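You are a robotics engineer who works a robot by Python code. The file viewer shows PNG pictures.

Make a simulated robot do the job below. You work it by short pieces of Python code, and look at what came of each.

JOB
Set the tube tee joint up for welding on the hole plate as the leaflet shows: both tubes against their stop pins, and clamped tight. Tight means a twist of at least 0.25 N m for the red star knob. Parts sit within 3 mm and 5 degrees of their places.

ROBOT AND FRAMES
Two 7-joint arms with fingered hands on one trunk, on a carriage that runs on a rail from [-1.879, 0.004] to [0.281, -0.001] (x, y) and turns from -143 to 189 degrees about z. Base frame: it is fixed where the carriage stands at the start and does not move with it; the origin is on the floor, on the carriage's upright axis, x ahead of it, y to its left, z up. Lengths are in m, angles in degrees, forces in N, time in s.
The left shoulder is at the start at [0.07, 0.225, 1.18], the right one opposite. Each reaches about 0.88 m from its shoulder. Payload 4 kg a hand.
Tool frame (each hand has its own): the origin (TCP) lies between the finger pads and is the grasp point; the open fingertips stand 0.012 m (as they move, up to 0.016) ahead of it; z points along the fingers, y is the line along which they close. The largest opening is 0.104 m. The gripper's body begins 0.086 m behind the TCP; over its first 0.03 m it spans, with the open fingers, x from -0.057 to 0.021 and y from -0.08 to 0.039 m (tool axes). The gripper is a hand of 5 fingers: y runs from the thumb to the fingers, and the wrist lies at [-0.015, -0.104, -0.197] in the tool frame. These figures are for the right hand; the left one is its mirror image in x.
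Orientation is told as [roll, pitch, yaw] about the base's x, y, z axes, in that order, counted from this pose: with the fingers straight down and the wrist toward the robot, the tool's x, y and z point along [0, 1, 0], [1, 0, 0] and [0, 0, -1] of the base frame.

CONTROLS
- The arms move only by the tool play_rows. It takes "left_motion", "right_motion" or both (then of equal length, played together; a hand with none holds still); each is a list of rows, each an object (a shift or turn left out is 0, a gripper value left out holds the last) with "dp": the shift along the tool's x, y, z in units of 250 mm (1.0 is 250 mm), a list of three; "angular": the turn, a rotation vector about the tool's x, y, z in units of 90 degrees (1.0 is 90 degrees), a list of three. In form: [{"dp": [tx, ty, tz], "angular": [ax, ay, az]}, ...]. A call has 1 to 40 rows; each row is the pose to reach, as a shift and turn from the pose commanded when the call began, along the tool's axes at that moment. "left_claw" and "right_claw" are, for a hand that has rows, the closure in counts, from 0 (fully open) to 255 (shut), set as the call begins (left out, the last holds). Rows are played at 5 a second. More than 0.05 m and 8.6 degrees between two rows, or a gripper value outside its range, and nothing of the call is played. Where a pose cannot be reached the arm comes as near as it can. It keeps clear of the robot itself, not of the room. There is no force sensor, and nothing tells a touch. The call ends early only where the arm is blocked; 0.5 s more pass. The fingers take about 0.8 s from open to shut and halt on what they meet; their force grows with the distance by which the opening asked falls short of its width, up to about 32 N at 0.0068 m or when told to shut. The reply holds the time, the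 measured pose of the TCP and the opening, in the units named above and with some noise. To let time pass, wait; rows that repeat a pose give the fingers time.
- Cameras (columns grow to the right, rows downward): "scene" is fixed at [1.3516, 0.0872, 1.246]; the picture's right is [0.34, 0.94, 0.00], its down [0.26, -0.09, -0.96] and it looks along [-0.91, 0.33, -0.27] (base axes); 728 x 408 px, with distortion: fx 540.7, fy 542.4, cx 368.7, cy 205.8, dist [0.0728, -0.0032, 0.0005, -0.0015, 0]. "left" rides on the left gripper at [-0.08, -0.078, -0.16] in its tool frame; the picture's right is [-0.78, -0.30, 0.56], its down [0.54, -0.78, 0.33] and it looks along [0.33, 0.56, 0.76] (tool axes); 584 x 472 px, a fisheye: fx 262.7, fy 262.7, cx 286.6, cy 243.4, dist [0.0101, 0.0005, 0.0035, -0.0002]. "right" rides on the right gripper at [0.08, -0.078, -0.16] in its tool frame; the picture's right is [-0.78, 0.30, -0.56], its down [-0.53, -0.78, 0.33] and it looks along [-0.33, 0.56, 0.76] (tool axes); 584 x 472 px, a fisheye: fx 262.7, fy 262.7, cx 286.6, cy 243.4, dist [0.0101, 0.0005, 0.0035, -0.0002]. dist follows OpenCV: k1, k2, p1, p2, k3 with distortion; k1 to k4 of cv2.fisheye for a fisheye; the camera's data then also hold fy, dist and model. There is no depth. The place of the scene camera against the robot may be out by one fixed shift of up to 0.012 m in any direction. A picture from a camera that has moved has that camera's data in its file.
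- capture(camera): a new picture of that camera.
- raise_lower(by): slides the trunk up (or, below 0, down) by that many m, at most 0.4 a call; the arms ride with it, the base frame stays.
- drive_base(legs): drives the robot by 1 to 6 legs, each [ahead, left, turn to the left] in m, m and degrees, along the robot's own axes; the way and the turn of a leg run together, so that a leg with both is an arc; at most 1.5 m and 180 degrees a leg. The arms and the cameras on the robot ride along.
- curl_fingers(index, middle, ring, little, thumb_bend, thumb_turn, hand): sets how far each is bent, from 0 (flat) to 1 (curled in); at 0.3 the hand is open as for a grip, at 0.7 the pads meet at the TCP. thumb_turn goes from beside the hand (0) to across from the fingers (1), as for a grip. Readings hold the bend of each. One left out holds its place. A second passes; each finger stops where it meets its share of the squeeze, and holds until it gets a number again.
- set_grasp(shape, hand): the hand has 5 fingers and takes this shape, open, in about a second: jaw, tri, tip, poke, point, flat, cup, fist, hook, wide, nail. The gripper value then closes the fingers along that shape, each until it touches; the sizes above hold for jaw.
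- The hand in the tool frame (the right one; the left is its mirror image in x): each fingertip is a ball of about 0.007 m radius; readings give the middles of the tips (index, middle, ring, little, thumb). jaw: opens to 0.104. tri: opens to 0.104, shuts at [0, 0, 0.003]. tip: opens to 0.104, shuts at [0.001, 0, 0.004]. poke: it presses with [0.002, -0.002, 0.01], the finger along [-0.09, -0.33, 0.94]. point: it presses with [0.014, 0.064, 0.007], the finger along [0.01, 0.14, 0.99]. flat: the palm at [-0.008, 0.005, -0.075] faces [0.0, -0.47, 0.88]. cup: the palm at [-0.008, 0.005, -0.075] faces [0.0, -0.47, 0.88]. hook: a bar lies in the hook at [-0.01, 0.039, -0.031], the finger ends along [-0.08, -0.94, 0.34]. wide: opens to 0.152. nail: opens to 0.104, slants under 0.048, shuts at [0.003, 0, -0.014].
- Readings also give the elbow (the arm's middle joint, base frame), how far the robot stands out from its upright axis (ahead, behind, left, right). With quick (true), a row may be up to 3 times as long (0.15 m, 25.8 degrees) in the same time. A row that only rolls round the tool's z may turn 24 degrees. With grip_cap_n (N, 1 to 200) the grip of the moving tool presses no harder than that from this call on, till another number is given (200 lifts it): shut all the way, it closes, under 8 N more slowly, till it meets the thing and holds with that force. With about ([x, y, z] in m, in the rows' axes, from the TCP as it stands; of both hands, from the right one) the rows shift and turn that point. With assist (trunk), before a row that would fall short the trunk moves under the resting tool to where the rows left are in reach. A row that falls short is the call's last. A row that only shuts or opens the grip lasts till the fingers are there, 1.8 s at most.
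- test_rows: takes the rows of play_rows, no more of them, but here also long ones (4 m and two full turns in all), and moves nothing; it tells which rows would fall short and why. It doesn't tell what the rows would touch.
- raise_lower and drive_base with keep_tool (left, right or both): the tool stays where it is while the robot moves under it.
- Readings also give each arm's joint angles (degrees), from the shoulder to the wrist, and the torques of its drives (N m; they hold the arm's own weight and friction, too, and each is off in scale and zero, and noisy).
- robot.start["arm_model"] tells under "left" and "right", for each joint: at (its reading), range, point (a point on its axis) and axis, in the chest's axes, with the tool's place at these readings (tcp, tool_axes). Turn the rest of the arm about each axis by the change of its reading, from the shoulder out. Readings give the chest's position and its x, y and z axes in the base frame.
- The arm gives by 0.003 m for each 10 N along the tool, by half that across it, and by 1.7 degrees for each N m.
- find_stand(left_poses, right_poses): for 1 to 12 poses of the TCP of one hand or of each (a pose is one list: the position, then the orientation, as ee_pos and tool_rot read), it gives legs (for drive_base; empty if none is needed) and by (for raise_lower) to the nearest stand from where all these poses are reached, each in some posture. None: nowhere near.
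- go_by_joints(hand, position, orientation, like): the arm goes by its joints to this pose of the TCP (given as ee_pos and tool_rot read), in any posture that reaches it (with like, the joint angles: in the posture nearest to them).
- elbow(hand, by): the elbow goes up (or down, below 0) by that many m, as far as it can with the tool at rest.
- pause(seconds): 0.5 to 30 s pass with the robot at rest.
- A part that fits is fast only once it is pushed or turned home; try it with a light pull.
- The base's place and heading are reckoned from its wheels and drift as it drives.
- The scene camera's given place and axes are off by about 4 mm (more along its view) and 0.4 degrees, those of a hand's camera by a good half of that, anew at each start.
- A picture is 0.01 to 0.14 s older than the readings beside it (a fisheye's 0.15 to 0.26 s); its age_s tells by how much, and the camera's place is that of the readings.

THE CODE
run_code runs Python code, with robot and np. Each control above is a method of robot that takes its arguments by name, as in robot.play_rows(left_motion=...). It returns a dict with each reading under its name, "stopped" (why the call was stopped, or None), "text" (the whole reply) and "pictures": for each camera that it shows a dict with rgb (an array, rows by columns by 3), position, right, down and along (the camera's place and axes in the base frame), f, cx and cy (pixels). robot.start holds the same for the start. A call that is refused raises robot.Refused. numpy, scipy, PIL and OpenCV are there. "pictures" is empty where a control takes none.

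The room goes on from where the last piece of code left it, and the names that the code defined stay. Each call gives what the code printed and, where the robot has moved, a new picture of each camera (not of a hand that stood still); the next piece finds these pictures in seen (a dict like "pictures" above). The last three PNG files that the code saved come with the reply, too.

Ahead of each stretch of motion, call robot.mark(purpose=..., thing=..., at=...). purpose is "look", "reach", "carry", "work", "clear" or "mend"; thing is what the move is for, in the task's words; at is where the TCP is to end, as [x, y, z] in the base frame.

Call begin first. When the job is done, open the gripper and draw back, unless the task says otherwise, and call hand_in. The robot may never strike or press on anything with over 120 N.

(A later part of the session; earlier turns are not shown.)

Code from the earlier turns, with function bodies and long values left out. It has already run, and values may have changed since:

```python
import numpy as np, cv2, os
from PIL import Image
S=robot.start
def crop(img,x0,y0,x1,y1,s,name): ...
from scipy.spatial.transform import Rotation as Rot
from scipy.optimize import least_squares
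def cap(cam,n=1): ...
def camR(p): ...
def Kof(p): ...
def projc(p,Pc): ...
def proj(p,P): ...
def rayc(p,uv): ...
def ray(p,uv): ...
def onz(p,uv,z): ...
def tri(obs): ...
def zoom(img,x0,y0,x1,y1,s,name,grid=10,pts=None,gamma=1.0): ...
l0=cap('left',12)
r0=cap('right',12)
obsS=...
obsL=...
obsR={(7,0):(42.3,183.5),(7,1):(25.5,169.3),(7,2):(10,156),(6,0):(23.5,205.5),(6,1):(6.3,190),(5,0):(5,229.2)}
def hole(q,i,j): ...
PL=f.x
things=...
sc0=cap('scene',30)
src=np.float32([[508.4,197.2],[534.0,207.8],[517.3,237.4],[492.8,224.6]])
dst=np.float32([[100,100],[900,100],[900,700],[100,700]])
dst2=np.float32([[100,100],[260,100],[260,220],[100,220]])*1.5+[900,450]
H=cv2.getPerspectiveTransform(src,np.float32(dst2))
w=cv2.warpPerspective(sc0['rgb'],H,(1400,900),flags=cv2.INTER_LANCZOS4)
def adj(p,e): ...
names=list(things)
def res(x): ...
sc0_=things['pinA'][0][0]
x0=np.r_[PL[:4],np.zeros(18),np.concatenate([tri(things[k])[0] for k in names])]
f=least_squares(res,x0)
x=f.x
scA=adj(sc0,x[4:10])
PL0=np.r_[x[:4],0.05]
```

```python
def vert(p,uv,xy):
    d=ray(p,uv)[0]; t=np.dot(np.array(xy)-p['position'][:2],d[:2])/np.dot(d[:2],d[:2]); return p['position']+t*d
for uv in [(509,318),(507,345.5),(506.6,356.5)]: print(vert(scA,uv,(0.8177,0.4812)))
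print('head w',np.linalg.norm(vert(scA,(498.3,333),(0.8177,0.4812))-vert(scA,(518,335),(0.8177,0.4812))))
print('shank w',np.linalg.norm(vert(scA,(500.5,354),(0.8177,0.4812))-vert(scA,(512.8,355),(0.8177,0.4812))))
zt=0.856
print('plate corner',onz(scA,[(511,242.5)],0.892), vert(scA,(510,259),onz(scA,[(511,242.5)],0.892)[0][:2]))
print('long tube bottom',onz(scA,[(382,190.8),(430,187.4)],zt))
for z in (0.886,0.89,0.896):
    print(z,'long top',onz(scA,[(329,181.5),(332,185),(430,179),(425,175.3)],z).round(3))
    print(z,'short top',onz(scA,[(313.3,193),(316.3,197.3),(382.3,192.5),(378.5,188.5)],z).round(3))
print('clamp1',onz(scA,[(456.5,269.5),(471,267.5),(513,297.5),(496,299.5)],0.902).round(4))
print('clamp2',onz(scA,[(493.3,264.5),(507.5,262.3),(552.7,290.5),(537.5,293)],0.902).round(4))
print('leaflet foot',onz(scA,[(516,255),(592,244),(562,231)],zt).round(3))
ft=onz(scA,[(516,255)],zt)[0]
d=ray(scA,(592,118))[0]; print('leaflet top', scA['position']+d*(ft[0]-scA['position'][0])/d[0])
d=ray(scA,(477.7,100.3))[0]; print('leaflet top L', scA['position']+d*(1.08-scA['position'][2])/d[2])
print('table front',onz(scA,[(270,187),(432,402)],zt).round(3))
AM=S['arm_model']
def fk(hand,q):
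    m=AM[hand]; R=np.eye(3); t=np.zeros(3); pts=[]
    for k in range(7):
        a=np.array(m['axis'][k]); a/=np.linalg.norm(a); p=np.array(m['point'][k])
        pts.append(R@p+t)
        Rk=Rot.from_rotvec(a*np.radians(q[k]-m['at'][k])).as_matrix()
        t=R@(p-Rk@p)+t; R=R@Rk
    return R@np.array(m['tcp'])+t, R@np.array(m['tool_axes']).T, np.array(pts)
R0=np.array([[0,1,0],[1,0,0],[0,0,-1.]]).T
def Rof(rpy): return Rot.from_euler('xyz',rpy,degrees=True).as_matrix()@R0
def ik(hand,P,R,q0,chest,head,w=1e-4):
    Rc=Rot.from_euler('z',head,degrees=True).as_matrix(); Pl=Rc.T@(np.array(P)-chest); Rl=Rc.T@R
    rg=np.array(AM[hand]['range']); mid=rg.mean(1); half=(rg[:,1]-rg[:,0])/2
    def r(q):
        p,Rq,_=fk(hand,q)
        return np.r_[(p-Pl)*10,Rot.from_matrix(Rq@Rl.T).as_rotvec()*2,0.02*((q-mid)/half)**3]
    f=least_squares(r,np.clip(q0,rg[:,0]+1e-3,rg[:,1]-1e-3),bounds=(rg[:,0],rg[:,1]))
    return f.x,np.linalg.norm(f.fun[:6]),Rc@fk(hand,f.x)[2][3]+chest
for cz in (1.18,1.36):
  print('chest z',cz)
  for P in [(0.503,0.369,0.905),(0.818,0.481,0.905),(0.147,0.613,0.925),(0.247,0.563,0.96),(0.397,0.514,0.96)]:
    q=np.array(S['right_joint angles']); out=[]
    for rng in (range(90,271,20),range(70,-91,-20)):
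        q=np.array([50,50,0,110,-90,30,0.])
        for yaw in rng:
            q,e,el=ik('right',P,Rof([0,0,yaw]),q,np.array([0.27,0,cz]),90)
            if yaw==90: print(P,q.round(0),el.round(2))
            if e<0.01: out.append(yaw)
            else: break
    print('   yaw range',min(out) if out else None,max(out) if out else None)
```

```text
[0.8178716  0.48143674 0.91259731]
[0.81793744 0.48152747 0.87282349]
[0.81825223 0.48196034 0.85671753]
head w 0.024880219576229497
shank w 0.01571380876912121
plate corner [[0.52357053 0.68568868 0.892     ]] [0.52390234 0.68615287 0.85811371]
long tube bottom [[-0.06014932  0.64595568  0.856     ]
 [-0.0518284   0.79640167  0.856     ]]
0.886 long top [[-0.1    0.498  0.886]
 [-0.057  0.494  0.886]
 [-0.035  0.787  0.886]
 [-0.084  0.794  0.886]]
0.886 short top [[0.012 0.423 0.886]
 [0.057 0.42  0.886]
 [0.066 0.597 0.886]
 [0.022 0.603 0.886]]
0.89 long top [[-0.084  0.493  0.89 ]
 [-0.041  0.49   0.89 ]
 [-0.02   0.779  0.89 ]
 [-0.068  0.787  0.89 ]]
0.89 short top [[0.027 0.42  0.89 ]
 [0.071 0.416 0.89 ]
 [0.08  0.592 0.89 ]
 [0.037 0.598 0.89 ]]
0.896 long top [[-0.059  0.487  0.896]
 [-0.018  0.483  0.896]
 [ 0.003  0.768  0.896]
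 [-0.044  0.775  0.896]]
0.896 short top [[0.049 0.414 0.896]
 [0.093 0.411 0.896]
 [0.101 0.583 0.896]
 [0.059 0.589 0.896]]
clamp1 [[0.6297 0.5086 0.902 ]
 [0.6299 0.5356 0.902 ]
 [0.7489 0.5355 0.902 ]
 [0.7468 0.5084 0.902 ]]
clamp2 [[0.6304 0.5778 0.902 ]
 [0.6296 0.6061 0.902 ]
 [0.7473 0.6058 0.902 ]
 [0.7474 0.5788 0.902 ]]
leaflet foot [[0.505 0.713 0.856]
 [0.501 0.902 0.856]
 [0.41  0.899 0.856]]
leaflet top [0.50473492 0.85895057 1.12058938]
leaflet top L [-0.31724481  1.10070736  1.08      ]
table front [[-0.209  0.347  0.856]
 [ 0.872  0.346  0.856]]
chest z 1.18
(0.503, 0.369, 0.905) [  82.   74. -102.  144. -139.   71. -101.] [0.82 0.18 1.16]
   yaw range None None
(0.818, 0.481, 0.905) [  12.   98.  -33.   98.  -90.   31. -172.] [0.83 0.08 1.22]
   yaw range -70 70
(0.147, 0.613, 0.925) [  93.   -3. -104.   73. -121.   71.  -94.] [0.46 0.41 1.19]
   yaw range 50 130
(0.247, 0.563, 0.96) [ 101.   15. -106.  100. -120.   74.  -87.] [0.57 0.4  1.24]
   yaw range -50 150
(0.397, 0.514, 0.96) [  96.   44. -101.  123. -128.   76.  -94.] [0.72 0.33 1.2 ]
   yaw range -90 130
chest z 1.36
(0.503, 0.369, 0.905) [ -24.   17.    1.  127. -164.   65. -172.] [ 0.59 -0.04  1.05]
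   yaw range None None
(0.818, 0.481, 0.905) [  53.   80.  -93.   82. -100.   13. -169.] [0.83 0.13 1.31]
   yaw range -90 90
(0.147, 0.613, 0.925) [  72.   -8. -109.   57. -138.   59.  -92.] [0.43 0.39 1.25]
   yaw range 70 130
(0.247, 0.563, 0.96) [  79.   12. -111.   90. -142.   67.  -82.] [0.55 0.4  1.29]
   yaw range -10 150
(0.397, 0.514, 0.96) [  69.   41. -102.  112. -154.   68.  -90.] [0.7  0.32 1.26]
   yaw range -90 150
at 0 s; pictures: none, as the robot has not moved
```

```python
def unit(v): v=np.array(v,float); return v/np.linalg.norm(v)
def pk1(k,p,q):
    pp=p-k*(k@p); qq=q-k*(k@q); return np.arctan2(k@np.cross(pp,qq),pp@qq)
def dec3(a,b,c,R):
    # R=Ra(t1)Rb(t2)Rc(t3)
    d=a@R@c; cp=c-b*(b@c); A=a@cp; B=a@np.cross(b,cp); C=d-(a@b)*(b@c)
    r=np.hypot(A,B); 
    if abs(C/r)>1.001: return []
    ph=np.arctan2(B,A); dl=np.arccos(np.clip(C/r,-1,1)); out=[]
    for t2 in (ph+dl,ph-dl):
        Rb=Rot.from_rotvec(b*t2).as_matrix(); t1=pk1(a,Rb@c,R@c)
        Rc=(Rot.from_rotvec(a*t1).as_matrix()@Rb).T@R
        t3=Rot.from_matrix(Rc).as_rotvec()@c; out.append(np.degrees([t1,t2,t3]))
    return out
def wrap(a): return (a+180)%360-180
def allik(hand,P,R,chest,head,step=10):
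    m=AM[hand]; ax=[unit(a) for a in m['axis']]; pt=np.array(m['point']); at=np.array(m['at']); rg=np.array(m['range'])
    Rc=Rot.from_euler('z',head,degrees=True).as_matrix(); Pl=Rc.T@(np.array(P)-chest); Rl=Rc.T@R
    T0=np.array(m['tool_axes']).T; U,_,Vt=np.linalg.svd(T0); T0=U@Vt
    Sh=pt[1]; W0=pt[5]; wl=T0.T@(W0-np.array(m['tcp'])); W=Pl+Rl@wl; D=np.linalg.norm(W-Sh)
    q4s=np.linspace(rg[3,0]+8,rg[3,1],300); Ws=pt[3]+Rot.from_rotvec(np.outer(np.radians(q4s-at[3]),ax[3])).apply(W0-pt[3])
    ds=np.linalg.norm(Ws-Sh,axis=1)
    if D<ds.min() or D>ds.max(): return []
    k=np.argmin(abs(ds-D)); q4=q4s[k]; R4=Rot.from_rotvec(ax[3]*np.radians(q4-at[3])).as_matrix()
    u=unit(Ws[k]-Sh); v=unit(W-Sh); n=np.cross(u,v); Ra=Rot.from_rotvec(unit(n)*np.arctan2(np.linalg.norm(n),u@v)).as_matrix()
    out=[]
    for sw in range(0,360,step):
        Rs=Rot.from_rotvec(v*np.radians(sw)).as_matrix()@Ra
        el=Rc@(Sh+Rs@(pt[3]-Sh))+chest
        for s in dec3(ax[0],ax[1],ax[2],Rs):
            s=wrap(s+at[:3])
            if (s<rg[:3,0]).any() or (s>rg[:3,1]).any(): continue
            for w in dec3(ax[4],ax[5],ax[6],(Rs@R4).T@Rl@T0.T):
                w=wrap(w+at[4:]); q=np.r_[s,q4,w]
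                mg=np.minimum(q-rg[:,0],rg[:,1]-q).min()
                if mg>0: out.append((mg,q,el))
    return out
np.set_printoptions(suppress=True,linewidth=160,precision=4)
def scan(hand,P,chest,head,yaws):
    for yaw in yaws:
        o=allik(hand,P,Rof([0,0,yaw]),np.array(chest),head)
        s=f'  yaw {yaw:4d}'
        for sg in (1,-1):
            oo=[a for a in o if a[1][5]*sg>0]
            if oo:
                b=max(oo,key=lambda a:a[0]); s+=f' | n{len(oo):2d} mg{b[0]:3.0f} '+' '.join(f'{v:4.0f}' for v in b[1])+f' elz {b[2][2]:.2f}'
            else: s+=' | '+' '*55
        print(s)
for chest in ([0.27,0,1.18],[0.27,0,1.33]):
  for P in [(0.503,0.369,0.905),(0.818,0.481,0.905),(0.147,0.613,0.925),(0.397,0.514,0.96)]:
    print(chest,P); scan('right',P,chest,90,range(-30,241,30))
```

```text
69 -114   53  -41   88   66 elz 1.18 | n15 mg 25   94   69 -114   53  139  -88 -114 elz 1.18
  yaw  210 | n11 mg 13   95   58 -124   42  -43  102   38 elz 1.19 | n 6 mg 13   95   58 -124   42  137 -102 -142 elz 1.19
  yaw  240 | n 9 mg 11   97   20  128   43   40  104  -22 elz 1.20 | n 9 mg 11   97   20  128   43 -140 -104  158 elz 1.20
[0.27, 0, 1.18] (0.147, 0.613, 0.925)
  yaw  -30 |                                                         |                                                        
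  yaw    0 |                                                         |                                                        
  yaw   30 |                                                         |                                                        
  yaw   60 | n 9 mg 11   84  -12  -92   60 -131   94  -78 elz 1.15 | n12 mg 11   84  -12  -92   60   49  -94  102 elz 1.15
  yaw   90 | n12 mg 21   85   -2  -93   73 -131   78  -99 elz 1.15 | n16 mg 21   85   -2  -93   73   49  -78   81 elz 1.15
  yaw  120 | n13 mg 28   84    5  -92   76 -122   60 -131 elz 1.14 | n15 mg 28   84    5  -92   76   58  -60   49 elz 1.14
  yaw  150 | n 7 mg 11   51  -12  -30   70 -148   84  160 elz 0.99 | n16 mg 30   83    7  -89   70   82  -50    3 elz 1.14
  yaw  180 | n16 mg 24   82    1  -86   52  -72   61  133 elz 1.14 | n14 mg 24   82    1  -86   52  108  -61  -47 elz 1.14
  yaw  210 |                                                         |                                                        
  yaw  240 |                                                         |                                                        
[0.27, 0, 1.18] (0.397, 0.514, 0.96)
  yaw  -30 | n 5 mg 14  111   10 -126   83  -63  101   -1 elz 1.29 | n 1 mg  0  120    1 -142   83  131  -90  172 elz 1.34
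  yaw    0 | n 5 mg 20  115   11 -127   95  -77   94  -19 elz 1.31 | n 5 mg 12  121    6 -135   95  110  -87  159 elz 1.34
  yaw   30 | n 6 mg 23  113   19 -121  108  -98   92  -36 elz 1.30 | n 6 mg 23  113   19 -121  108   82  -92  144 elz 1.30
  yaw   60 | n 9 mg 26  109   31 -115  118 -116   86  -60 elz 1.27 | n 9 mg 26  109   31 -115  118   64  -86  120 elz 1.27
  yaw   90 | n14 mg 21  100   43 -106  123 -126   74  -92 elz 1.22 | n18 mg 21  100   43 -106  123   54  -74   88 elz 1.22
  yaw  120 | n13 mg 24   99   51 -105  120 -117   53 -130 elz 1.21 | n16 mg 24   99   51 -105  120   63  -53   50 elz 1.21
  yaw  150 | n 7 mg 10   37   21  -17  111 -124  102  162 elz 0.93 | n15 mg 33   95   53 -101  111   92  -46   -3 elz 1.20
  yaw  180 | n13 mg 41   92   48  -96   99  -63   58  131 elz 1.19 | n12 mg 45   92   48  -96   99  117  -58  -49 elz 1.19
  yaw  210 | n10 mg 40   99   39 -107   86  -45   72   96 elz 1.22 | n 9 mg 37   90   40  -94   86  127  -77  -79 elz 1.18
  yaw  240 | n 9 mg 28  103   27 -116   76  -38   87   67 elz 1.24 | n 8 mg 24   96   29 -105   76  134  -91 -108 elz 1.21
[0.27, 0, 1.33] (0.503, 0.369, 0.905)
  yaw  -30 | n 5 mg 21   81   34 -121  109  -98   94   19 elz 1.27 | n 5 mg 12   88   29 -131  109   88  -85 -160 elz 1.31
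  yaw    0 | n 8 mg 19   84   32 -128  118 -114   94    5 elz 1.28 | n 5 mg  7   -7  -14   -9  118  -55 -108   77 elz 1.00
  yaw   30 | n12 mg 18   78   39 -127  126 -139   97  -18 elz 1.26 | n12 mg 16  -13    1  -16  126  -39  -99   64 elz 0.99
  yaw   60 | n 7 mg  9  -22  -11   -1  132  155   75 -158 elz 1.01 | n16 mg 12   71   51 -124  132   15  -89  131 elz 1.25
  yaw   90 |                                                         | n15 mg 11   72   63 -126  133    2  -65  104 elz 1.27
  yaw  120 | n11 mg 15  -19   12    9  129 -148   78  152 elz 1.01 | n15 mg 15   62   73 -111  129   11  -36   64 elz 1.27
  yaw  150 | n15 mg 23  -11   49  -11  121 -116   61  145 elz 1.10 | n15 mg 23   71   73 -115  121   63  -20   -5 elz 1.28
  yaw  180 | n14 mg 32   59   70  -96  112  -77   39  114 elz 1.26 | n12 mg 32   59   70  -96  112  103  -39  -66 elz 1.26
  yaw  210 | n11 mg 40   59   62  -92  104  -71   61   88 elz 1.24 | n11 mg 40   59   62  -92  104  109  -61  -92 elz 1.24
  yaw  240 | n 8 mg 38   74   52 -109   99  -67   71   66 elz 1.26 | n 8 mg 38   74   52 -109   99  113  -71 -114 elz 1.26
[0.27, 0, 1.33] (0.818, 0.481, 0.905)
  yaw  -30 | n25 mg 31   78   58 -114   74 -111   84  -35 elz 1.28 | n27 mg 27   78   58 -114   74   69  -84  145 elz 1.28
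  yaw    0 | n24 mg 33   72   67 -106   87 -131   76  -53 elz 1.28 | n27 mg 39   72   67 -106   87   49  -76  127 elz 1.28
  yaw   30 | n19 mg 21   73   75 -110   94 -143   58  -71 elz 1.29 | n27 mg 50   46   75  -77   94   34  -63  102 elz 1.26
  yaw   60 | n21 mg 20    1   73  -25   94 -144   45 -119 elz 1.23 | n31 mg 50   19   79  -49   94   36  -40   70 elz 1.26
  yaw   90 | n22 mg 24   82    9  123   86  136   70   63 elz 1.27 | n30 mg 58    0   77  -26   86   74  -28    4 elz 1.24
  yaw  120 | n25 mg 62   50   79  -83   72  -44   33  110 elz 1.28 | n28 mg 62    5   67  -15   72  102  -49  -56 elz 1.19
  yaw  150 | n26 mg 52   52   70  -79   54  -43   61   81 elz 1.25 | n28 mg 46   32   66  -42   54  117  -69  -93 elz 1.21
  yaw  180 | n27 mg 30   68   57 -108   32  -32   82   50 elz 1.25 | n28 mg 29   59   57  -81   32  129  -86 -125 elz 1.23
  yaw  210 |                                                         |                                                        
  yaw  240 |                                                         |                                                        
[0.27, 0, 1.33] (0.147, 0.613, 0.925)
  yaw  -30 |                                                         |                                                        
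  yaw    0 |                                                         |                                                        
  yaw   30 |                                                         |                                                        
  yaw   60 | n 7 mg  7   64  -16  -89   45 -151   83  -80 elz 1.19 | n10 mg  7   64  -16  -89   45   29  -83  100 elz 1.19
  yaw   90 | n11 mg 18   70   -5  -98   61 -143   66  -97 elz 1.21 | n15 mg 18   65   -5  -90   61   30  -69   78 elz 1.19
  yaw  120 | n12 mg 25   70    2  -97   65 -134   47 -129 elz 1.21 | n16 mg 25   65    2  -88   65   41  -51   46 elz 1.18
  yaw  150 | n11 mg 15   45   -8  -40   57 -143   63  155 elz 1.10 | n16 mg 26   69    3  -93   57   78  -39   -5 elz 1.21
  yaw  180 | n16 mg 17   69   -6  -87   34  -73   54  116 elz 1.21 | n14 mg 17   69   -6  -87   34  107  -54  -64 elz 1.21
  yaw  210 |                                                         |                                                        
  yaw  240 |                                                         |                                                        
[0.27, 0, 1.33] (0.397, 0.514, 0.96)
  yaw  -30 | n 6 mg 19   90   10 -122   75  -79   96    2 elz 1.32 |                                                        
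  yaw    0 | n 6 mg 21   94   10 -126   88  -93   91  -13 elz 1.34 | n 6 mg  8   81   17 -108   88   72 -105  164 elz 1.27
  yaw   30 | n11 mg 25   91   18 -122  100 -116   90  -31 elz 1.32 | n11 mg 23   91   18 -122  100   64  -90  149 elz 1.32
  yaw   60 | n12 mg 27   86   29 -117  110 -137   84  -55 elz 1.30 | n16 mg 30   86   29 -117  110   43  -84  125 elz 1.30
  yaw   90 | n 8 mg 17   96   33 -130  115 -147   59  -71 elz 1.35 | n16 mg 29   78   41 -108  115   30  -68   93 elz 1.27
  yaw  120 | n11 mg 24   63   49  -88  112 -140   51 -133 elz 1.22 | n16 mg 32   75   48 -103  112   39  -46   55 elz 1.26
  yaw  150 | n12 mg 26   20   18  -16  104 -134   87  146 elz 1.03 | n17 mg 40   71   50  -95  104   76  -37   -5 elz 1.25
  yaw  180 | n14 mg 48   68   45  -89   91  -75   52  124 elz 1.24 | n14 mg 53   68   45  -89   91  105  -52  -56 elz 1.24
  yaw  210 | n12 mg 48   76   36  -98   78  -59   67   90 elz 1.26 | n11 mg 43   76   36  -98   78  121  -67  -90 elz 1.26
  yaw  240 | n10 mg 33   82   25 -107   67  -53   82   63 elz 1.28 | n10 mg 33   82   25 -107   67  127  -82 -117 elz 1.28
at 0 s; pictures: none, as the robot has not moved
```

```python
KP=[('right',(0.503,0.369,0.909),185),('right',(0.595,0.35,0.909),160),('right',(0.692,0.459,0.909),160),('right',(0.818,0.481,0.909),130),
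('right',(0.147,0.613,0.93),130),('right',(0.247,0.663,0.93),130),('right',(0.447,0.663,0.93),130),('right',(0.297,0.464,0.93),150),
('right',(0.68,0.524,0.9),90),('right',(0.68,0.594,0.9),90),('right',(0.247,0.563,0.94),180),('right',(0.397,0.514,0.94),270),('right',(0.397,0.514,1.02),270),
('right',(0.247,0.563,0.97),210),('right',(0.247,0.563,0.97),60),('right',(0.397,0.514,0.97),60),
('left',(0.04,0.51,0.88),0),('left',(-0.065,0.645,0.88),0),('left',(0.314,0.631,0.915),90),('left',(0.329,0.52,0.915),0),('left',(0.247,0.563,0.97),120),('left',(0.247,0.563,0.97),-60)]
for bx,hd,cz in [(0.27,90,1.18),(0.27,90,1.28),(0.27,90,1.36),(0.2,90,1.28),(0.2,80,1.28),(0.15,75,1.28),(0.27,100,1.28)]:
    row=[]
    for h,P,yaw in KP:
        o=[a for a in allik(h,P,Rof([0,0,yaw]),np.array([bx,0,cz]),hd,15) if a[1][5]<0 and a[2][2]>1.08]
        row.append(int(max([a[0] for a in o])) if o else -1)
    print(bx,hd,cz,row)
print(robot.find_stand(right_poses=[[*P,0,0,wrap(y)] for h,P,y in KP if h=='right'][:12],left_poses=[[*P,0,0,wrap(y)] for h,P,y in KP if h=='left']))
```

```text
0.27 90 1.18 [20, 18, 45, 49, 29, 40, 57, 25, 34, 47, 45, 19, 12, 36, 27, 25, 46, 31, 33, 44, 29, 20]
0.27 90 1.28 [27, 25, 46, 51, 28, 38, 61, 31, 40, 55, 44, 20, 21, 35, 25, 27, 54, 12, 31, 42, 27, 24]
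0.27 90 1.36 [37, 34, 52, 56, 25, 34, 57, 39, 50, 64, 40, 23, 20, 31, 26, 28, 57, -1, 28, 39, 30, 24]
0.2 90 1.28 [33, 34, 45, 48, 39, 47, 66, 28, 49, 64, 53, 19, 19, 40, 26, 25, 55, 33, 19, 31, 23, 17]
0.2 80 1.28 [39, 39, 45, 43, 24, 31, 51, 37, 56, 69, 37, 18, 14, 27, 27, 33, 47, 43, 34, 46, 25, 29]
0.15 75 1.28 [44, 47, 36, -1, 24, 29, 44, 41, 68, 54, 34, 12, 10, 23, 28, 36, 42, 49, 33, 45, 26, 31]
0.27 100 1.28 [22, 21, 39, 39, 43, 54, 57, 23, 35, 48, 57, 24, 18, 41, 26, 21, 51, -1, 16, 27, 23, -1]
{'stopped': None, 'text': 'legs: [[0.2273, -0.0005, 0.0], [0.0, 0.0, 90.0]]\nby: 0.0', 'legs': [[0.2273, -0.0005, 0.0], [0.0, 0.0, 90.0]], 'by': 0.0, 'pictures': {}}
at 0 s; pictures: scene
```

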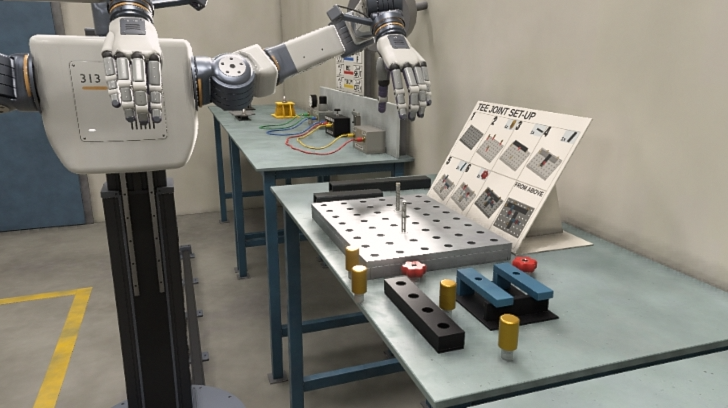

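```python
robot.mark(purpose='reach',thing='stop pins (stand before the hole plate)',at=[0.195,0.45,1.257])
r=robot.raise_lower(by=0.10); print(r['stopped'])
r=robot.drive_base(legs=[[0.22,0,0],[0,0,85]]); print(r['text'])
```

```text
None
t: 7.3
left_ee_pos: [-0.2305, 0.4422, 1.2426]
left_tool_rot: [0.1, 0.0, 86.0]
left_width: 0.1037
left_shape: jaw
left_bend: [0.3, 0.3, 0.3, 0.3, 0.3, 0.97]
left_fingertips: [[-0.0062, 0.0574, 0.0023], [0.0104, 0.0592, 0.0047], [0.0279, 0.0605, -0.0001], [0.042, 0.0565, -0.0184], [-0.0004, -0.0592, 0.0023]]
left_joint angles: [43.9, 115.0, -29.4, 114.5, 106.0, -61.3, 12.3]
left_joint torques: [3.02, 9.35, 8.54, -2.51, -0.38, 0.75, -0.18]
left_elbow: [-0.3166, 0.0256, 1.39]
right_ee_pos: [0.1901, 0.45, 1.2569]
right_tool_rot: [0.1, -0.1, 85.7]
right_width: 0.1036
right_shape: jaw
right_bend: [0.3, 0.3, 0.3, 0.3, 0.3, 0.97]
right_fingertips: [[0.006, 0.058, 0.0031], [-0.0114, 0.0594, 0.0043], [-0.0284, 0.059, 0.0001], [-0.0429, 0.0569, -0.0197], [0.0, -0.0593, 0.0022]]
right_joint angles: [116.5, 10.9, -84.2, 107.4, -98.7, 96.6, -84.5]
right_joint torques: [17.83, 2.17, 7.79, -2.94, -0.79, 0.09, 0.27]
right_elbow: [0.5175, 0.35, 1.4339]
trunk travel left (down, up): [-0.776, 0.164]
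robot x, y, heading: [0.2206, 0.0022, 85.9]
stands out: [0.523, 0.29, 2.322, 0.328]
chest position: [0.2202, 0.0009, 1.2799]
chest axes: [[0.0733, 0.9973, -0.0001], [-0.9973, 0.0733, 0.0003], [0.0003, 0.0001, 1.0]]
at 7 s; pictures: scene, right, left
```

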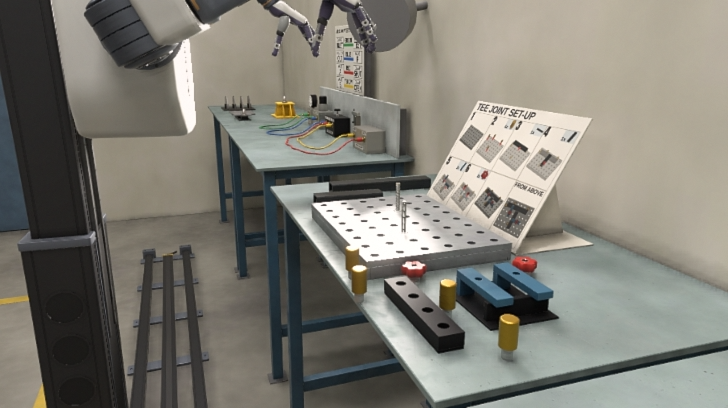

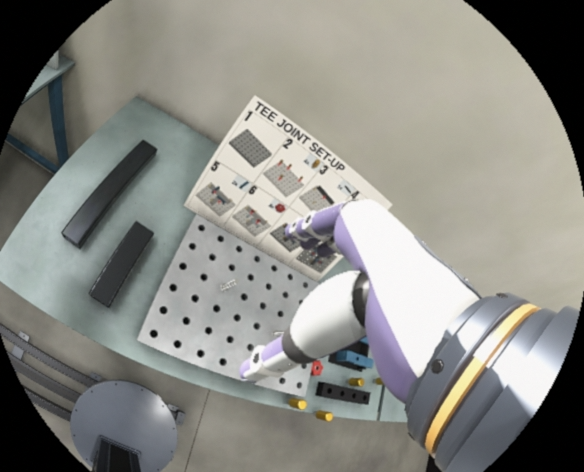

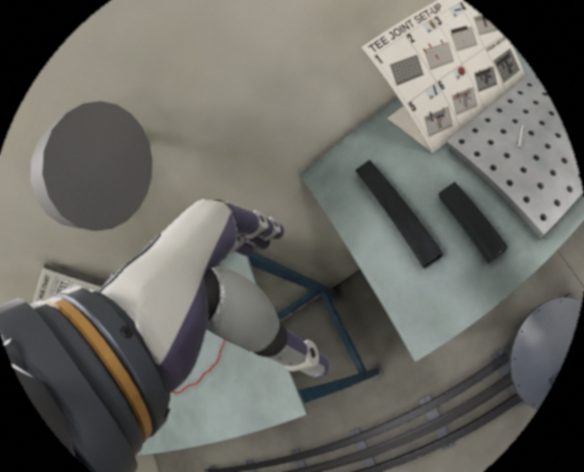

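```python
def snap(cam,n=8):
    ps=[robot.capture(camera=cam)['pictures'][cam] for i in range(n)]
    p=dict(ps[-1]); p['rgb']=np.clip(np.mean([a['rgb'] for a in ps],0)+.5,0,255).astype(np.uint8)
    p['position']=np.mean([a['position'] for a in ps],0)
    R=Rot.from_matrix(np.array([camR(a) for a in ps])).mean().as_matrix(); p['right'],p['down'],p['along']=R.T
    p['cam']=cam; p['sd']=np.std([a['position'] for a in ps],0)
    return p
r1=snap('right',12); l1=snap('left',12); print(r1['sd'],l1['sd'])
sc0['cam']='scene'; l0['cam']='left'; r0['cam']='right'
print(robot.capture(camera='right').keys())
def rect(p,C,ex,ey,w,h,res):
    nx=int(round(w/res)); ny=int(round(h/res))
    a=(np.arange(nx)-(nx-1)/2)*res; b=-(np.arange(ny)-(ny-1)/2)*res
    A,B=np.meshgrid(a,b); P=np.array(C)+A[...,None]*np.array(ex)+B[...,None]*np.array(ey)
    uv=proj(p,P.reshape(-1,3)).reshape(ny,nx,2).astype(np.float32)
    return cv2.remap(p['rgb'],uv[...,0],uv[...,1],cv2.INTER_CUBIC),A,B
def topview(p,cx,cy,z,w,h,res,name=None,marks=None,gamma=1):
    im,A,B=rect(p,[cx,cy,z],[1,0,0],[0,1,0],w,h,res)
    if gamma!=1: im=(255*(im/255.)**gamma).astype(np.uint8)
    im=im.copy(); ny,nx=im.shape[:2]
    X=lambda x:int(round((x-cx)/res+(nx-1)/2)); Y=lambda y:int(round(-(y-cy)/res+(ny-1)/2))
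    st=0.05 if w>0.25 else 0.01
    for x in np.arange(np.ceil((cx-w/2)/st),(cx+w/2)/st)*st:
        cv2.line(im,(X(x),0),(X(x),8),(255,0,255),1); cv2.putText(im,f'{x*1000:.0f}',(X(x)-12,20),0,0.38,(255,0,255),1)
    for y in np.arange(np.ceil((cy-h/2)/st),(cy+h/2)/st)*st:
        cv2.line(im,(0,Y(y)),(8,Y(y)),(255,0,255),1); cv2.putText(im,f'{y*1000:.0f}',(10,Y(y)+4),0,0.38,(255,0,255),1)
    if marks is not None:
        for m in marks: cv2.drawMarker(im,(X(m[0]),Y(m[1])),(0,255,0),cv2.MARKER_CROSS,9,1)
    if name: Image.fromarray(im).save(name)
    return im
E={'scene':x[4:10].copy(),'left':x[10:16].copy(),'right':x[16:22].copy()}
def C(p): return adj(p,E[p['cam']])
PL=PL0.copy()
HS=[hole(PL,i,j) for i in range(8) for j in range(6)]
topview(C(r1),0.3,0.6,0.892,1.1,0.6,0.0009,'a.png',HS)
topview(C(l1),0.2,0.6,0.892,0.9,0.6,0.0009,'b.png',HS)
zoom(r1['rgb'],180,90,400,290,5,'c.png')
```

```text
[0. 0. 0.] [0. 0. 0.]
dict_keys(['stopped', 'text', 'taken', 'pictures'])
at 7 s; pictures: a.png, b.png, c.png
```

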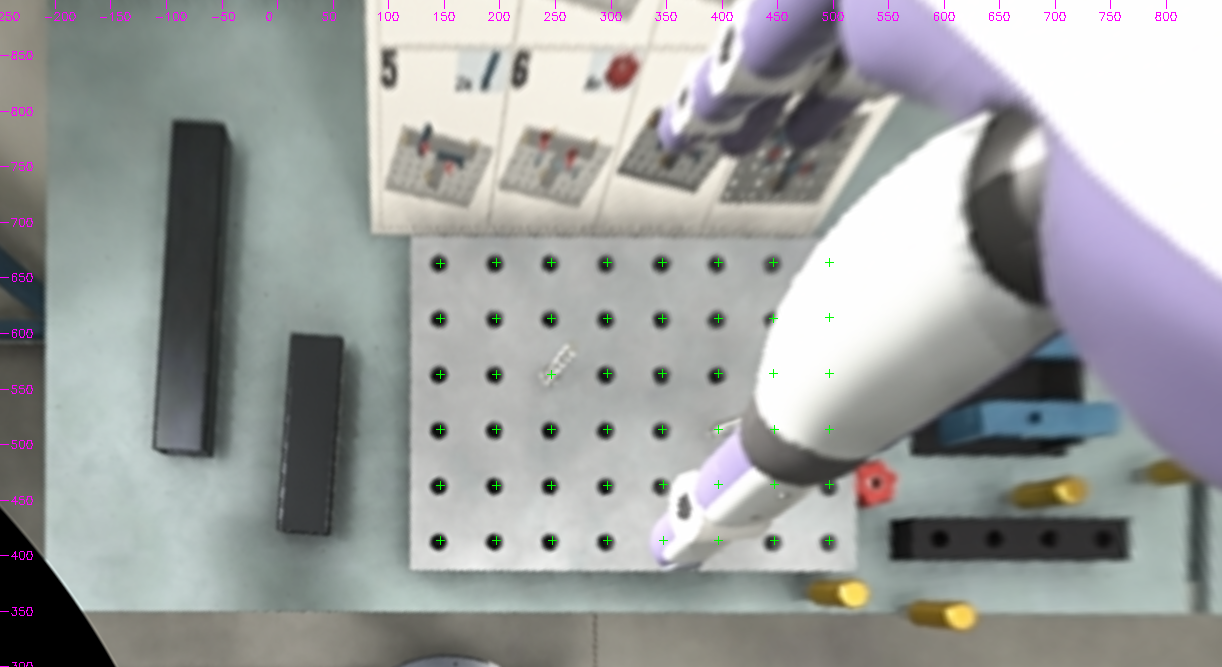

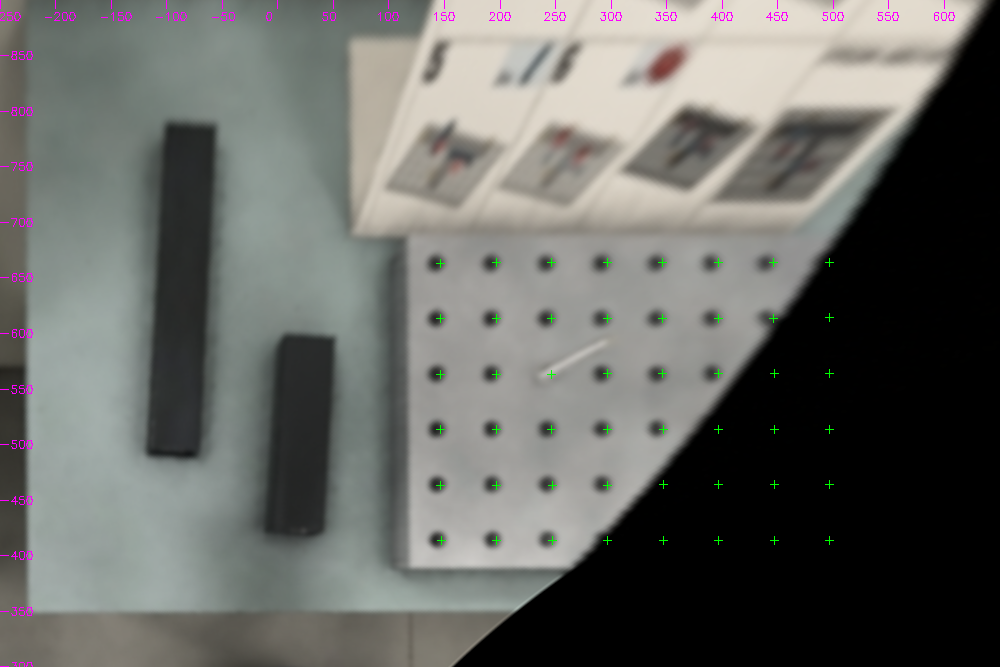

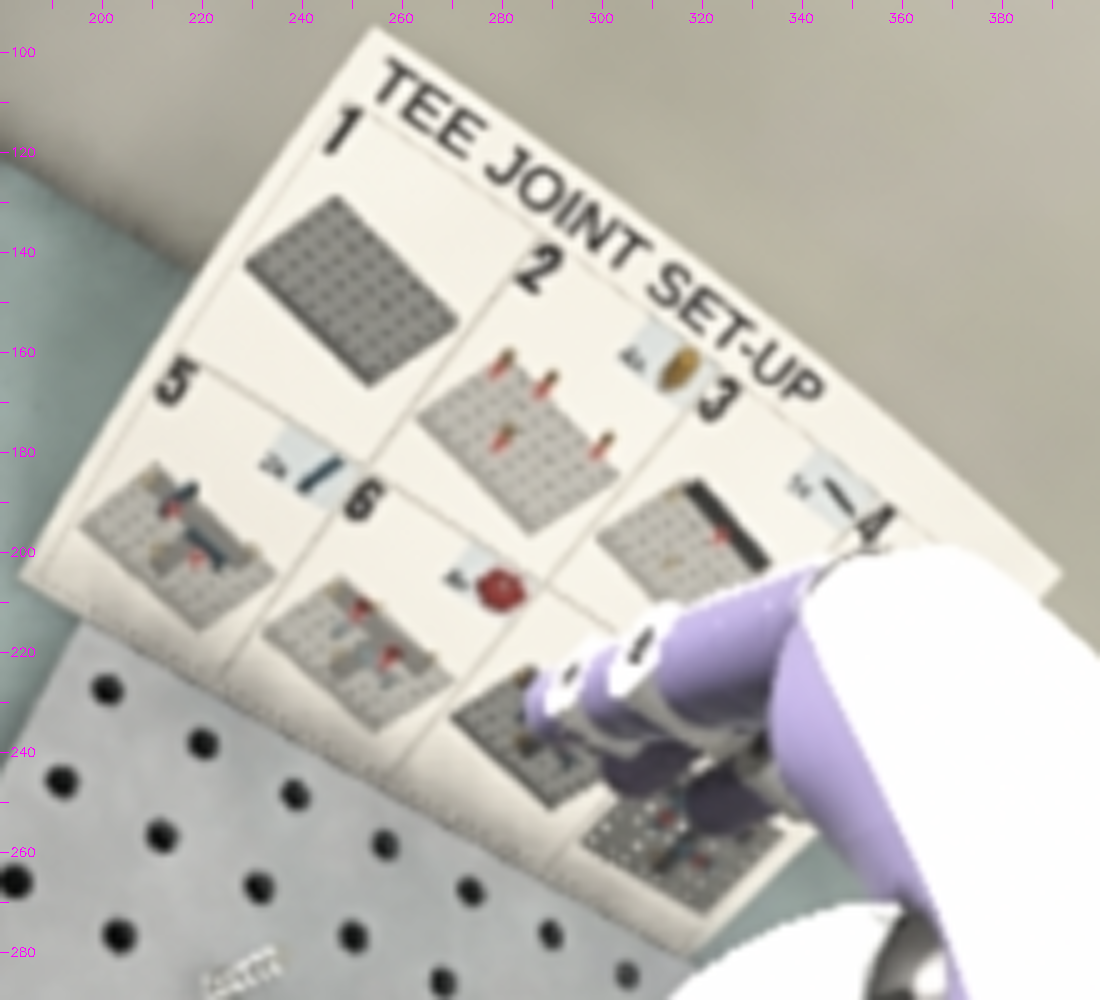

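```python
def findhole(p,H,res=0.0003,W=0.034,it=2):
    H=np.array(H,float)
    for k in range(it):
        uv=proj(p,H)[0]
        if not(8<uv[0]<p['rgb'].shape[1]-8 and 8<uv[1]<p['rgb'].shape[0]-8): return None
        im,A,B=rect(p,H,[1,0,0],[0,1,0],W,W,res); g=im.astype(float).mean(2); rr=np.hypot(A,B)
        ring=(rr>0.0135)&(rr<0.017)
        M=np.c_[np.ones(ring.sum()),A[ring],B[ring]]; co=np.linalg.lstsq(M,g[ring],rcond=None)[0]
        bg=co[0]+co[1]*A+co[2]*B; n=g/np.maximum(bg,1)
        if co[0]<70: return None
        lo=np.percentile(n[rr<0.009],10)
        if lo>0.55: return None
        th=(1+lo)/2+0.08
        m=(n<th).astype(np.uint8); nl,lab=cv2.connectedComponents(m)
        c=np.bincount(lab[(rr<0.005)&(m>0)],minlength=2)
        if c.sum()==0: return None
        mm=lab==np.argmax(c)
        if (rr[mm]>0.0165).any() and k==it-1: return None
        cx,cy=A[mm].mean(),B[mm].mean(); H=H+[cx,cy,0]
    rad=np.sqrt(mm.sum()/np.pi)*res; ev=np.sqrt(np.linalg.eigvalsh(np.cov(A[mm],B[mm])))
    sat=(im.max(2).astype(int)-im.min(2))[ring].max()
    if n[ring].std()>0.07 or ev[1]/ev[0]>1.3 or not 0.0065<rad<0.011 or sat>45: return None
    return H,rad
def holes(p,skip=((2,3),(5,2))):
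    o={}; q=C(p); rs=[]
    for i in range(8):
        for j in range(6):
            if (i,j) in skip: continue
            h=findhole(q,hole(PL,i,j))
            if h is not None and np.linalg.norm(h[0]-hole(PL,i,j))<0.008: o[(i,j)]=proj(q,h[0])[0]; rs.append(h[1])
    p['holes']=o; return len(o),np.round(np.median(rs)*1000,2) if rs else None
for p in (r1,l1,l0,r0): print(holes(p))
# scene holes: weighted dark centroid in the image
def sceneholes(p):
    o={}; q=C(p); g=p['rgb'].astype(float).mean(2)
    for i in range(8):
        for j in range(6):
            if (i,j) in ((2,3),(5,2),(1,3),(0,3),(3,3)): continue
            uv=proj(q,hole(PL,i,j))[0]
            for k in range(3):
                pt=cv2.getRectSubPix(g.astype(np.float32),(15,7),(float(uv[0]),float(uv[1])))
                bg=np.median(np.r_[pt[0],pt[-1],pt[:,0],pt[:,-1]]); w=np.clip(1-pt/bg-0.12,0,1)
                yy,xx=np.mgrid[-3:4,-7:8]; uv=uv+[(w*xx).sum()/w.sum(),(w*yy).sum()/w.sum()]
            if np.linalg.norm(uv-proj(q,hole(PL,i,j))[0])<1.2: o[(i,j)]=uv
    p['holes']=o; return len(o)
print(sceneholes(sc0))
VIEWS=[sc0,l0,r0,r1,l1]; OLD=[l0,r0]
PTS={k:[(sc0 if p is sc0_ else p,uv) for p,uv in o] for k,o in things.items() if not k.startswith('stud')}
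PX={k:x[22+3*n:25+3*n].copy() for n,k in enumerate(names)}
def mv(p,d):
    q=dict(p); R=Rot.from_rotvec(d[3:]).as_matrix(); c=p.get('pivot',p['position'])
    q['position']=c+R@(p['position']-c)+d[:3]
    for k in('right','down','along'): q[k]=R@p[k]
    return q
def C(p):
    q=adj(p,E[p['cam']])
    return mv(q,p['d']) if 'd' in p else q
def BA(verbose=True):
    global PL
    nm=list(PTS); V=[p for p in VIEWS if p['cam']!='scene']; cams=['scene','left','right']
    for k in nm:
        if k not in PX: PX[k]=tri([(C(p),uv) for p,uv in PTS[k]])[0]
    nV=len(V)
    def res(x):
        q=np.r_[x[:4],0.05]; Ec={c:x[4+6*n:10+6*n] for n,c in enumerate(cams)}; dr=x[22:25]; r=[]
        cc={}
        for p in VIEWS:
            a=adj(p,Ec[p['cam']])
            if p['cam']!='scene':
                n=[id(v) for v in V].index(id(p)); d=x[25+6*n:31+6*n]; r.append(d[:3]/0.0003); r.append(d[3:]/0.0008)
                if any(p is o for o in OLD): d=d+np.r_[dr[:2]+dr[2]*np.array([-p['position'][1],p['position'][0]]),0,0,0,dr[2]]
                a=mv(a,d)
            cc[id(p)]=a
            if p.get('holes'):
                H=np.array([hole(q,*k) for k in p['holes']]); r.append(((proj(a,H)-np.array(list(p['holes'].values())))/0.3).ravel())
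        o=25+6*nV
        for n,k in enumerate(nm):
            for p,uv in PTS[k]: r.append((proj(cc[id(p)],x[o+3*n:o+3*n+3])[0]-uv)/0.5)
        r+=[Ec['scene'][:3]/0.008,Ec['scene'][3:]/0.005,Ec['left'][:3]/0.002,Ec['left'][3:]/0.003,Ec['right'][:3]/0.002,Ec['right'][3:]/0.003,dr/np.array([0.003,0.002,0.006])]
        return np.concatenate(r)
    x0=np.r_[PL[:4],np.concatenate([E[c] for c in cams]),np.zeros(3+6*nV),np.concatenate([PX[k] for k in nm])]
    f=least_squares(res,x0,loss='soft_l1',x_scale=0.001); x=f.x
    PL=np.r_[x[:4],0.05]; dr=x[22:25]
    for n,c in enumerate(cams): E[c]=x[4+6*n:10+6*n].copy()
    for n,p in enumerate(V):
        d=x[25+6*n:31+6*n].copy()
        if any(p is o for o in OLD): d=d+np.r_[dr[:2]+dr[2]*np.array([-p['position'][1],p['position'][0]]),0,0,0,dr[2]]
        p['d']=d
    o=25+6*nV
    for n,k in enumerate(nm): PX[k]=x[o+3*n:o+3*n+3].copy()
    sd=np.sqrt(np.diag(np.linalg.inv(f.jac.T@f.jac)))
    if verbose:
        print('plate',PL[:4],'sd',sd[:4]*1000,'rms',np.sqrt(np.mean(f.fun**2)).round(2),'drift',dr)
        for n,c in enumerate(cams): print(c,(E[c]*1000).round(1),'sd',(sd[4+6*n:10+6*n]*1000).round(1))
        print('last view d',(V[-1]['d']*1000).round(2))
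BA()
for k in PTS: print(k,PX[k])
zoom(r1['rgb'],280,340,400,430,10,'a.png',grid=5,pts=proj(C(r1),[PX[k] for k in PTS]))
```

```text
(33, np.float64(7.6))
(29, np.float64(7.86))
(34, np.float64(7.54))
(4, np.float64(7.73))
34
plate [0.3202 0.5389 0.8926 0.0003] sd [1.6074 1.6992 2.1444 2.4302] rms 0.42 drift [-0.0009 -0.0001  0.0008]
scene [ 3.4  0.1 -5.8 -2.2  3.5 -3.6] sd [3.5 2.5 2.2 1.2 2.5 1.4]
left [ 1.   3.3 -2.7  3.   6.9 -1.7] sd [1.7 1.7 2.2 1.8 2.  2. ]
right [ 0.4 -3.   1.7  2.4  1.8  0.7] sd [1.6 2.  2.  2.3 2.  2. ]
last view d [ 0.   -0.01  0.06  0.17 -0.34 -0.18]
pinA [0.5021 0.3682 0.9138]
pinB [0.5944 0.35   0.9146]
pinC [0.6906 0.4583 0.9142]
pinD [0.8166 0.4808 0.9132]
knob1 [0.5454 0.469  0.8857]
knob2 [0.5889 0.6688 0.8851]
cl1hole [0.6705 0.5234 0.9031]
cl2hole [0.67   0.5935 0.9028]
rack1 [0.6057 0.4185 0.8836]
rack4 [0.7551 0.4186 0.8833]
at 7 s; pictures: a.png
```

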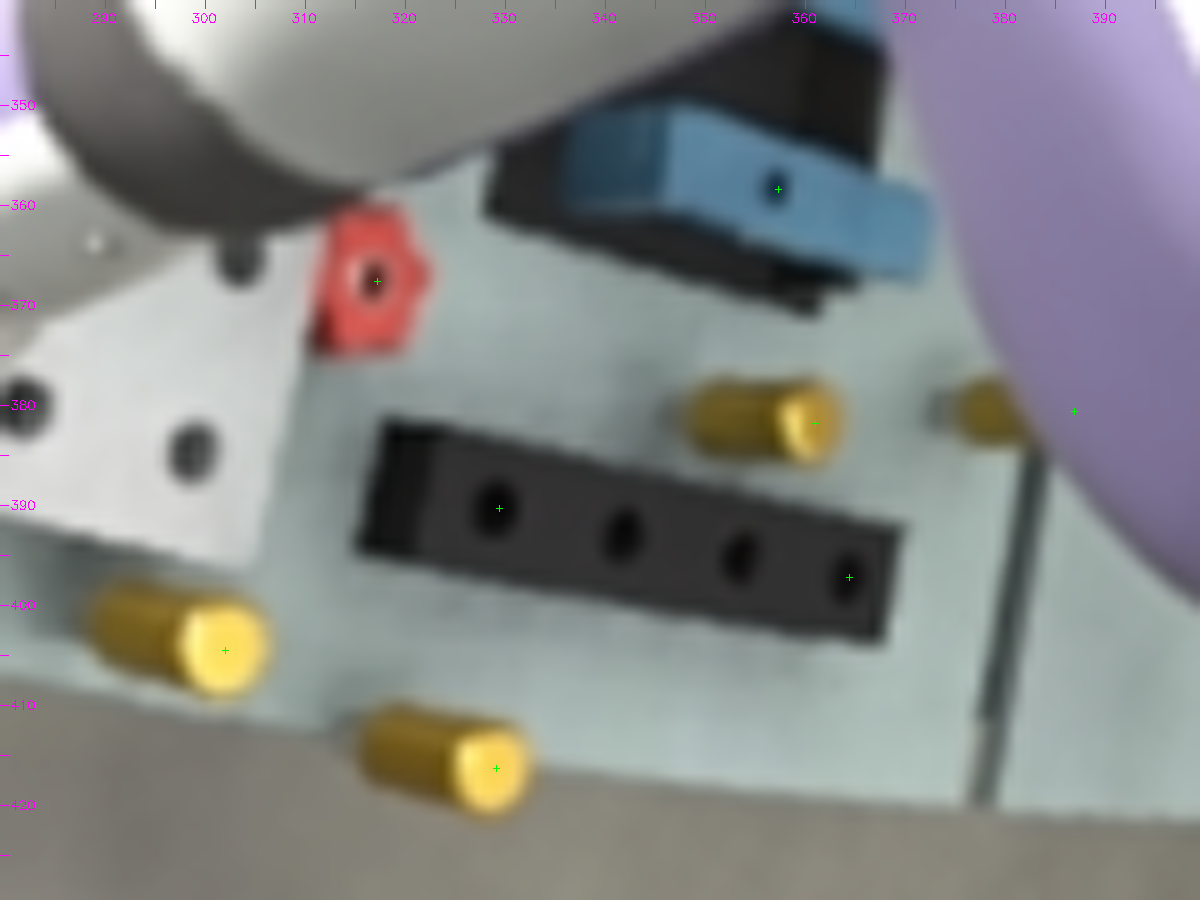

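```python
from scipy.spatial.transform import Slerp
LAST=r
def pose(hand,r=None):
    r=r or LAST; return np.array(r[hand+'_ee_pos'],float),Rof(r[hand+'_tool_rot'])
def rpy(R): return Rot.from_matrix(R@R0.T).as_euler('xyz',degrees=True)
MOUNT={'left':[],'right':[]}
def addmount(hand,r,p):
    P,R=pose(hand,r); MOUNT[hand].append((R.T@(p['position']-P),R.T@camR(p)))
for h,p,pp in(('right',r0,r1),('left',l0,l1)): addmount(h,S,p); addmount(h,r,pp)
for h in MOUNT:
    for t,R in MOUNT[h]: print(h,t,R.T.round(4).ravel())
def show(r,hand):
    print('t',r['t'],'stop',r['stopped'],'pos',r[hand+'_ee_pos'],'rot',r[hand+'_tool_rot'],'w',r[hand+'_width'])
    print('  q',r[hand+'_joint angles'],'tau',r[hand+'_joint torques'],'elbow',r[hand+'_elbow'],'chest z',r['chest position'][2])
    print('  bend',r[hand+'_bend'],'tips',r[hand+'_fingertips'])
chest=np.array(r['chest position']); head=r['robot x, y, heading'][2]
Pt=np.array([0.6906,0.4583,1.02])
o=[a for a in allik('right',Pt,Rof([0,0,160]),chest,head) if a[1][5]<0]
for mg,q,el in o: print(int(mg),q.round(0),el.round(2))
```

```text
left [-0.0803 -0.0778 -0.1612] [-0.7758 -0.2958  0.5573  0.5353 -0.7761  0.3334  0.3339  0.557   0.7604]
left [-0.0812 -0.0784 -0.1606] [-0.7754 -0.2969  0.5573  0.5356 -0.7766  0.3316  0.3344  0.5556  0.7612]
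right [ 0.0814 -0.0777 -0.1592] [-0.7754  0.2973 -0.5572 -0.5355 -0.7771  0.3306 -0.3347  0.5548  0.7617]
right [ 0.0823 -0.0784 -0.1594] [-0.7751  0.2979 -0.5572 -0.5353 -0.7781  0.3286 -0.3357  0.553   0.7626]
39 [ 53.  76. -54.  84. 117. -76. -74.] [0.78 0.12 1.23]
32 [ 37.  71. -32.  84. 109. -82. -71.] [0.77 0.12 1.19]
26 [ 30.  65. -17.  84. 102. -89. -69.] [0.76 0.12 1.16]
19 [ 27.  59.  -7.  84.  95. -96. -68.] [0.75 0.13 1.13]
12 [  26.   52.    1.   84.   87. -103.  -68.] [0.73 0.14 1.1 ]
5 [  27.   46.    8.   84.   80. -109.  -69.] [0.7  0.16 1.08]
6 [  94.   -1.  106.   84.  -81. -109. -155.] [0.49 0.39 1.3 ]
13 [ 100.    1.  113.   84.  -88. -102. -156.] [0.5  0.39 1.33]
16 [ 106.    4.  121.   84.  -95.  -95. -156.] [0.51 0.38 1.36]
17 [ 111.    8.  128.   84. -103.  -88. -154.] [0.53 0.37 1.39]
12 [ 116.   12.  135.   84. -110.  -82. -153.] [0.56 0.35 1.41]
5 [ 121.   17.  141.   84. -118.  -75. -150.] [0.58 0.33 1.43]
0 [ -49.  146.  -20.   84. -146.  -60. -135.] [0.66 0.26 1.45]
6 [ -46.  140.  -14.   84. -157.  -57. -128.] [0.69 0.24 1.44]
8 [-48. 114.  18.  84. 155. -57. -95.] [0.76 0.15 1.36]
10 [-55. 109.  32.  84. 144. -60. -88.] [0.78 0.14 1.33]
22 [ 109.   76. -124.   84.  135.  -65.  -82.] [0.78 0.13 1.3 ]
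38 [ 81.  78. -89.  84. 125. -70. -77.] [0.78 0.12 1.27]
at 7 s; pictures: none, as the robot has not moved
```

```python
def fkw(hand,q,r=None):
    r=r or LAST; Rc=np.array(r['chest axes']).T; c=np.array(r['chest position']); p,R,pts=fk(hand,q)
    return Rc@p+c,Rc@R,pts@Rc.T+c
qa=np.array(r['right_joint angles']); qb=np.array([67,77,-72,84,121,-73,-75.])
for s in np.linspace(0,1,11):
    p,R,pts=fkw('right',qa+s*(qb-qa)); print(p.round(3),R[:,2].round(2),pts[5].round(2),pts[3].round(2))
```

```text
[0.189 0.451 1.256] [-0. -0. -1.] [0.2  0.35 1.45] [0.52 0.35 1.43]
[0.157 0.404 1.244] [-0.35 -0.43 -0.83] [0.24 0.39 1.45] [0.56 0.35 1.4 ]
[0.128 0.385 1.296] [-0.67 -0.63 -0.38] [0.29 0.44 1.44] [0.59 0.35 1.37]
[0.132 0.427 1.381] [-0.84 -0.5   0.19] [0.35 0.47 1.42] [0.63 0.34 1.34]
[0.192 0.526 1.446] [-0.77 -0.07  0.63] [0.41 0.5  1.4 ] [0.66 0.32 1.32]
[0.305 0.643 1.448] [-0.46  0.46  0.76] [0.47 0.52 1.36] [0.69 0.3  1.29]
[0.446 0.725 1.374] [-0.05  0.85  0.52] [0.54 0.53 1.33] [0.72 0.27 1.27]
[0.575 0.737 1.25 ] [0.3  0.95 0.03] [0.6  0.52 1.3 ] [0.74 0.23 1.26]
[0.659 0.677 1.124] [ 0.43  0.75 -0.5 ] [0.67 0.5  1.27] [0.76 0.2  1.25]
[0.691 0.572 1.04 ] [ 0.31  0.38 -0.87] [0.73 0.48 1.24] [0.77 0.16 1.24]
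[0.687 0.46  1.022] [ 0. -0. -1.] [0.79 0.44 1.22] [0.78 0.12 1.25]
at 7 s; pictures: none, as the robot has not moved
```

```python
robot.mark(purpose='reach',thing='stop pin',at=[0.6906,0.4583,0.909])
r=robot.go_by_joints(hand='right',position=[0.6906,0.4583,1.02],orientation=[0,0,160],like=[67,77,-72,84,121,-73,-75]); LAST=r; show(r,'right')
r2=snap('right'); addmount('right',r,r2); print(MOUNT['right'][-1][0]); print(holes(r2))
zoom(r2['rgb'],0,0,584,472,2,'a.png',grid=20,pts=proj(C(r2),[PX[k] for k in PTS]+HS))
```

```text
t 12.7 stop None pos [0.6909, 0.4579, 1.0203] rot [-0.2, 0.0, 160.2] w 0.1036
  q [62.4, 76.6, -66.9, 83.1, 120.1, -73.7, -75.7] tau [14.37, 8.2, 9.12, 1.48, 1.0, 0.18, 0.29] elbow [0.7785, 0.1173, 1.2425] chest z 1.2818
  bend [0.3, 0.3, 0.3, 0.3, 0.3, 0.97] tips [[0.006, 0.058, 0.0031], [-0.0114, 0.0594, 0.0043], [-0.0284, 0.059, 0.0001], [-0.0429, 0.0569, -0.0197], [0.0, -0.0593, 0.0022]]
[ 0.0798 -0.0771 -0.1586]
(39, np.float64(7.87))
at 13 s; pictures: scene, right, a.png
```

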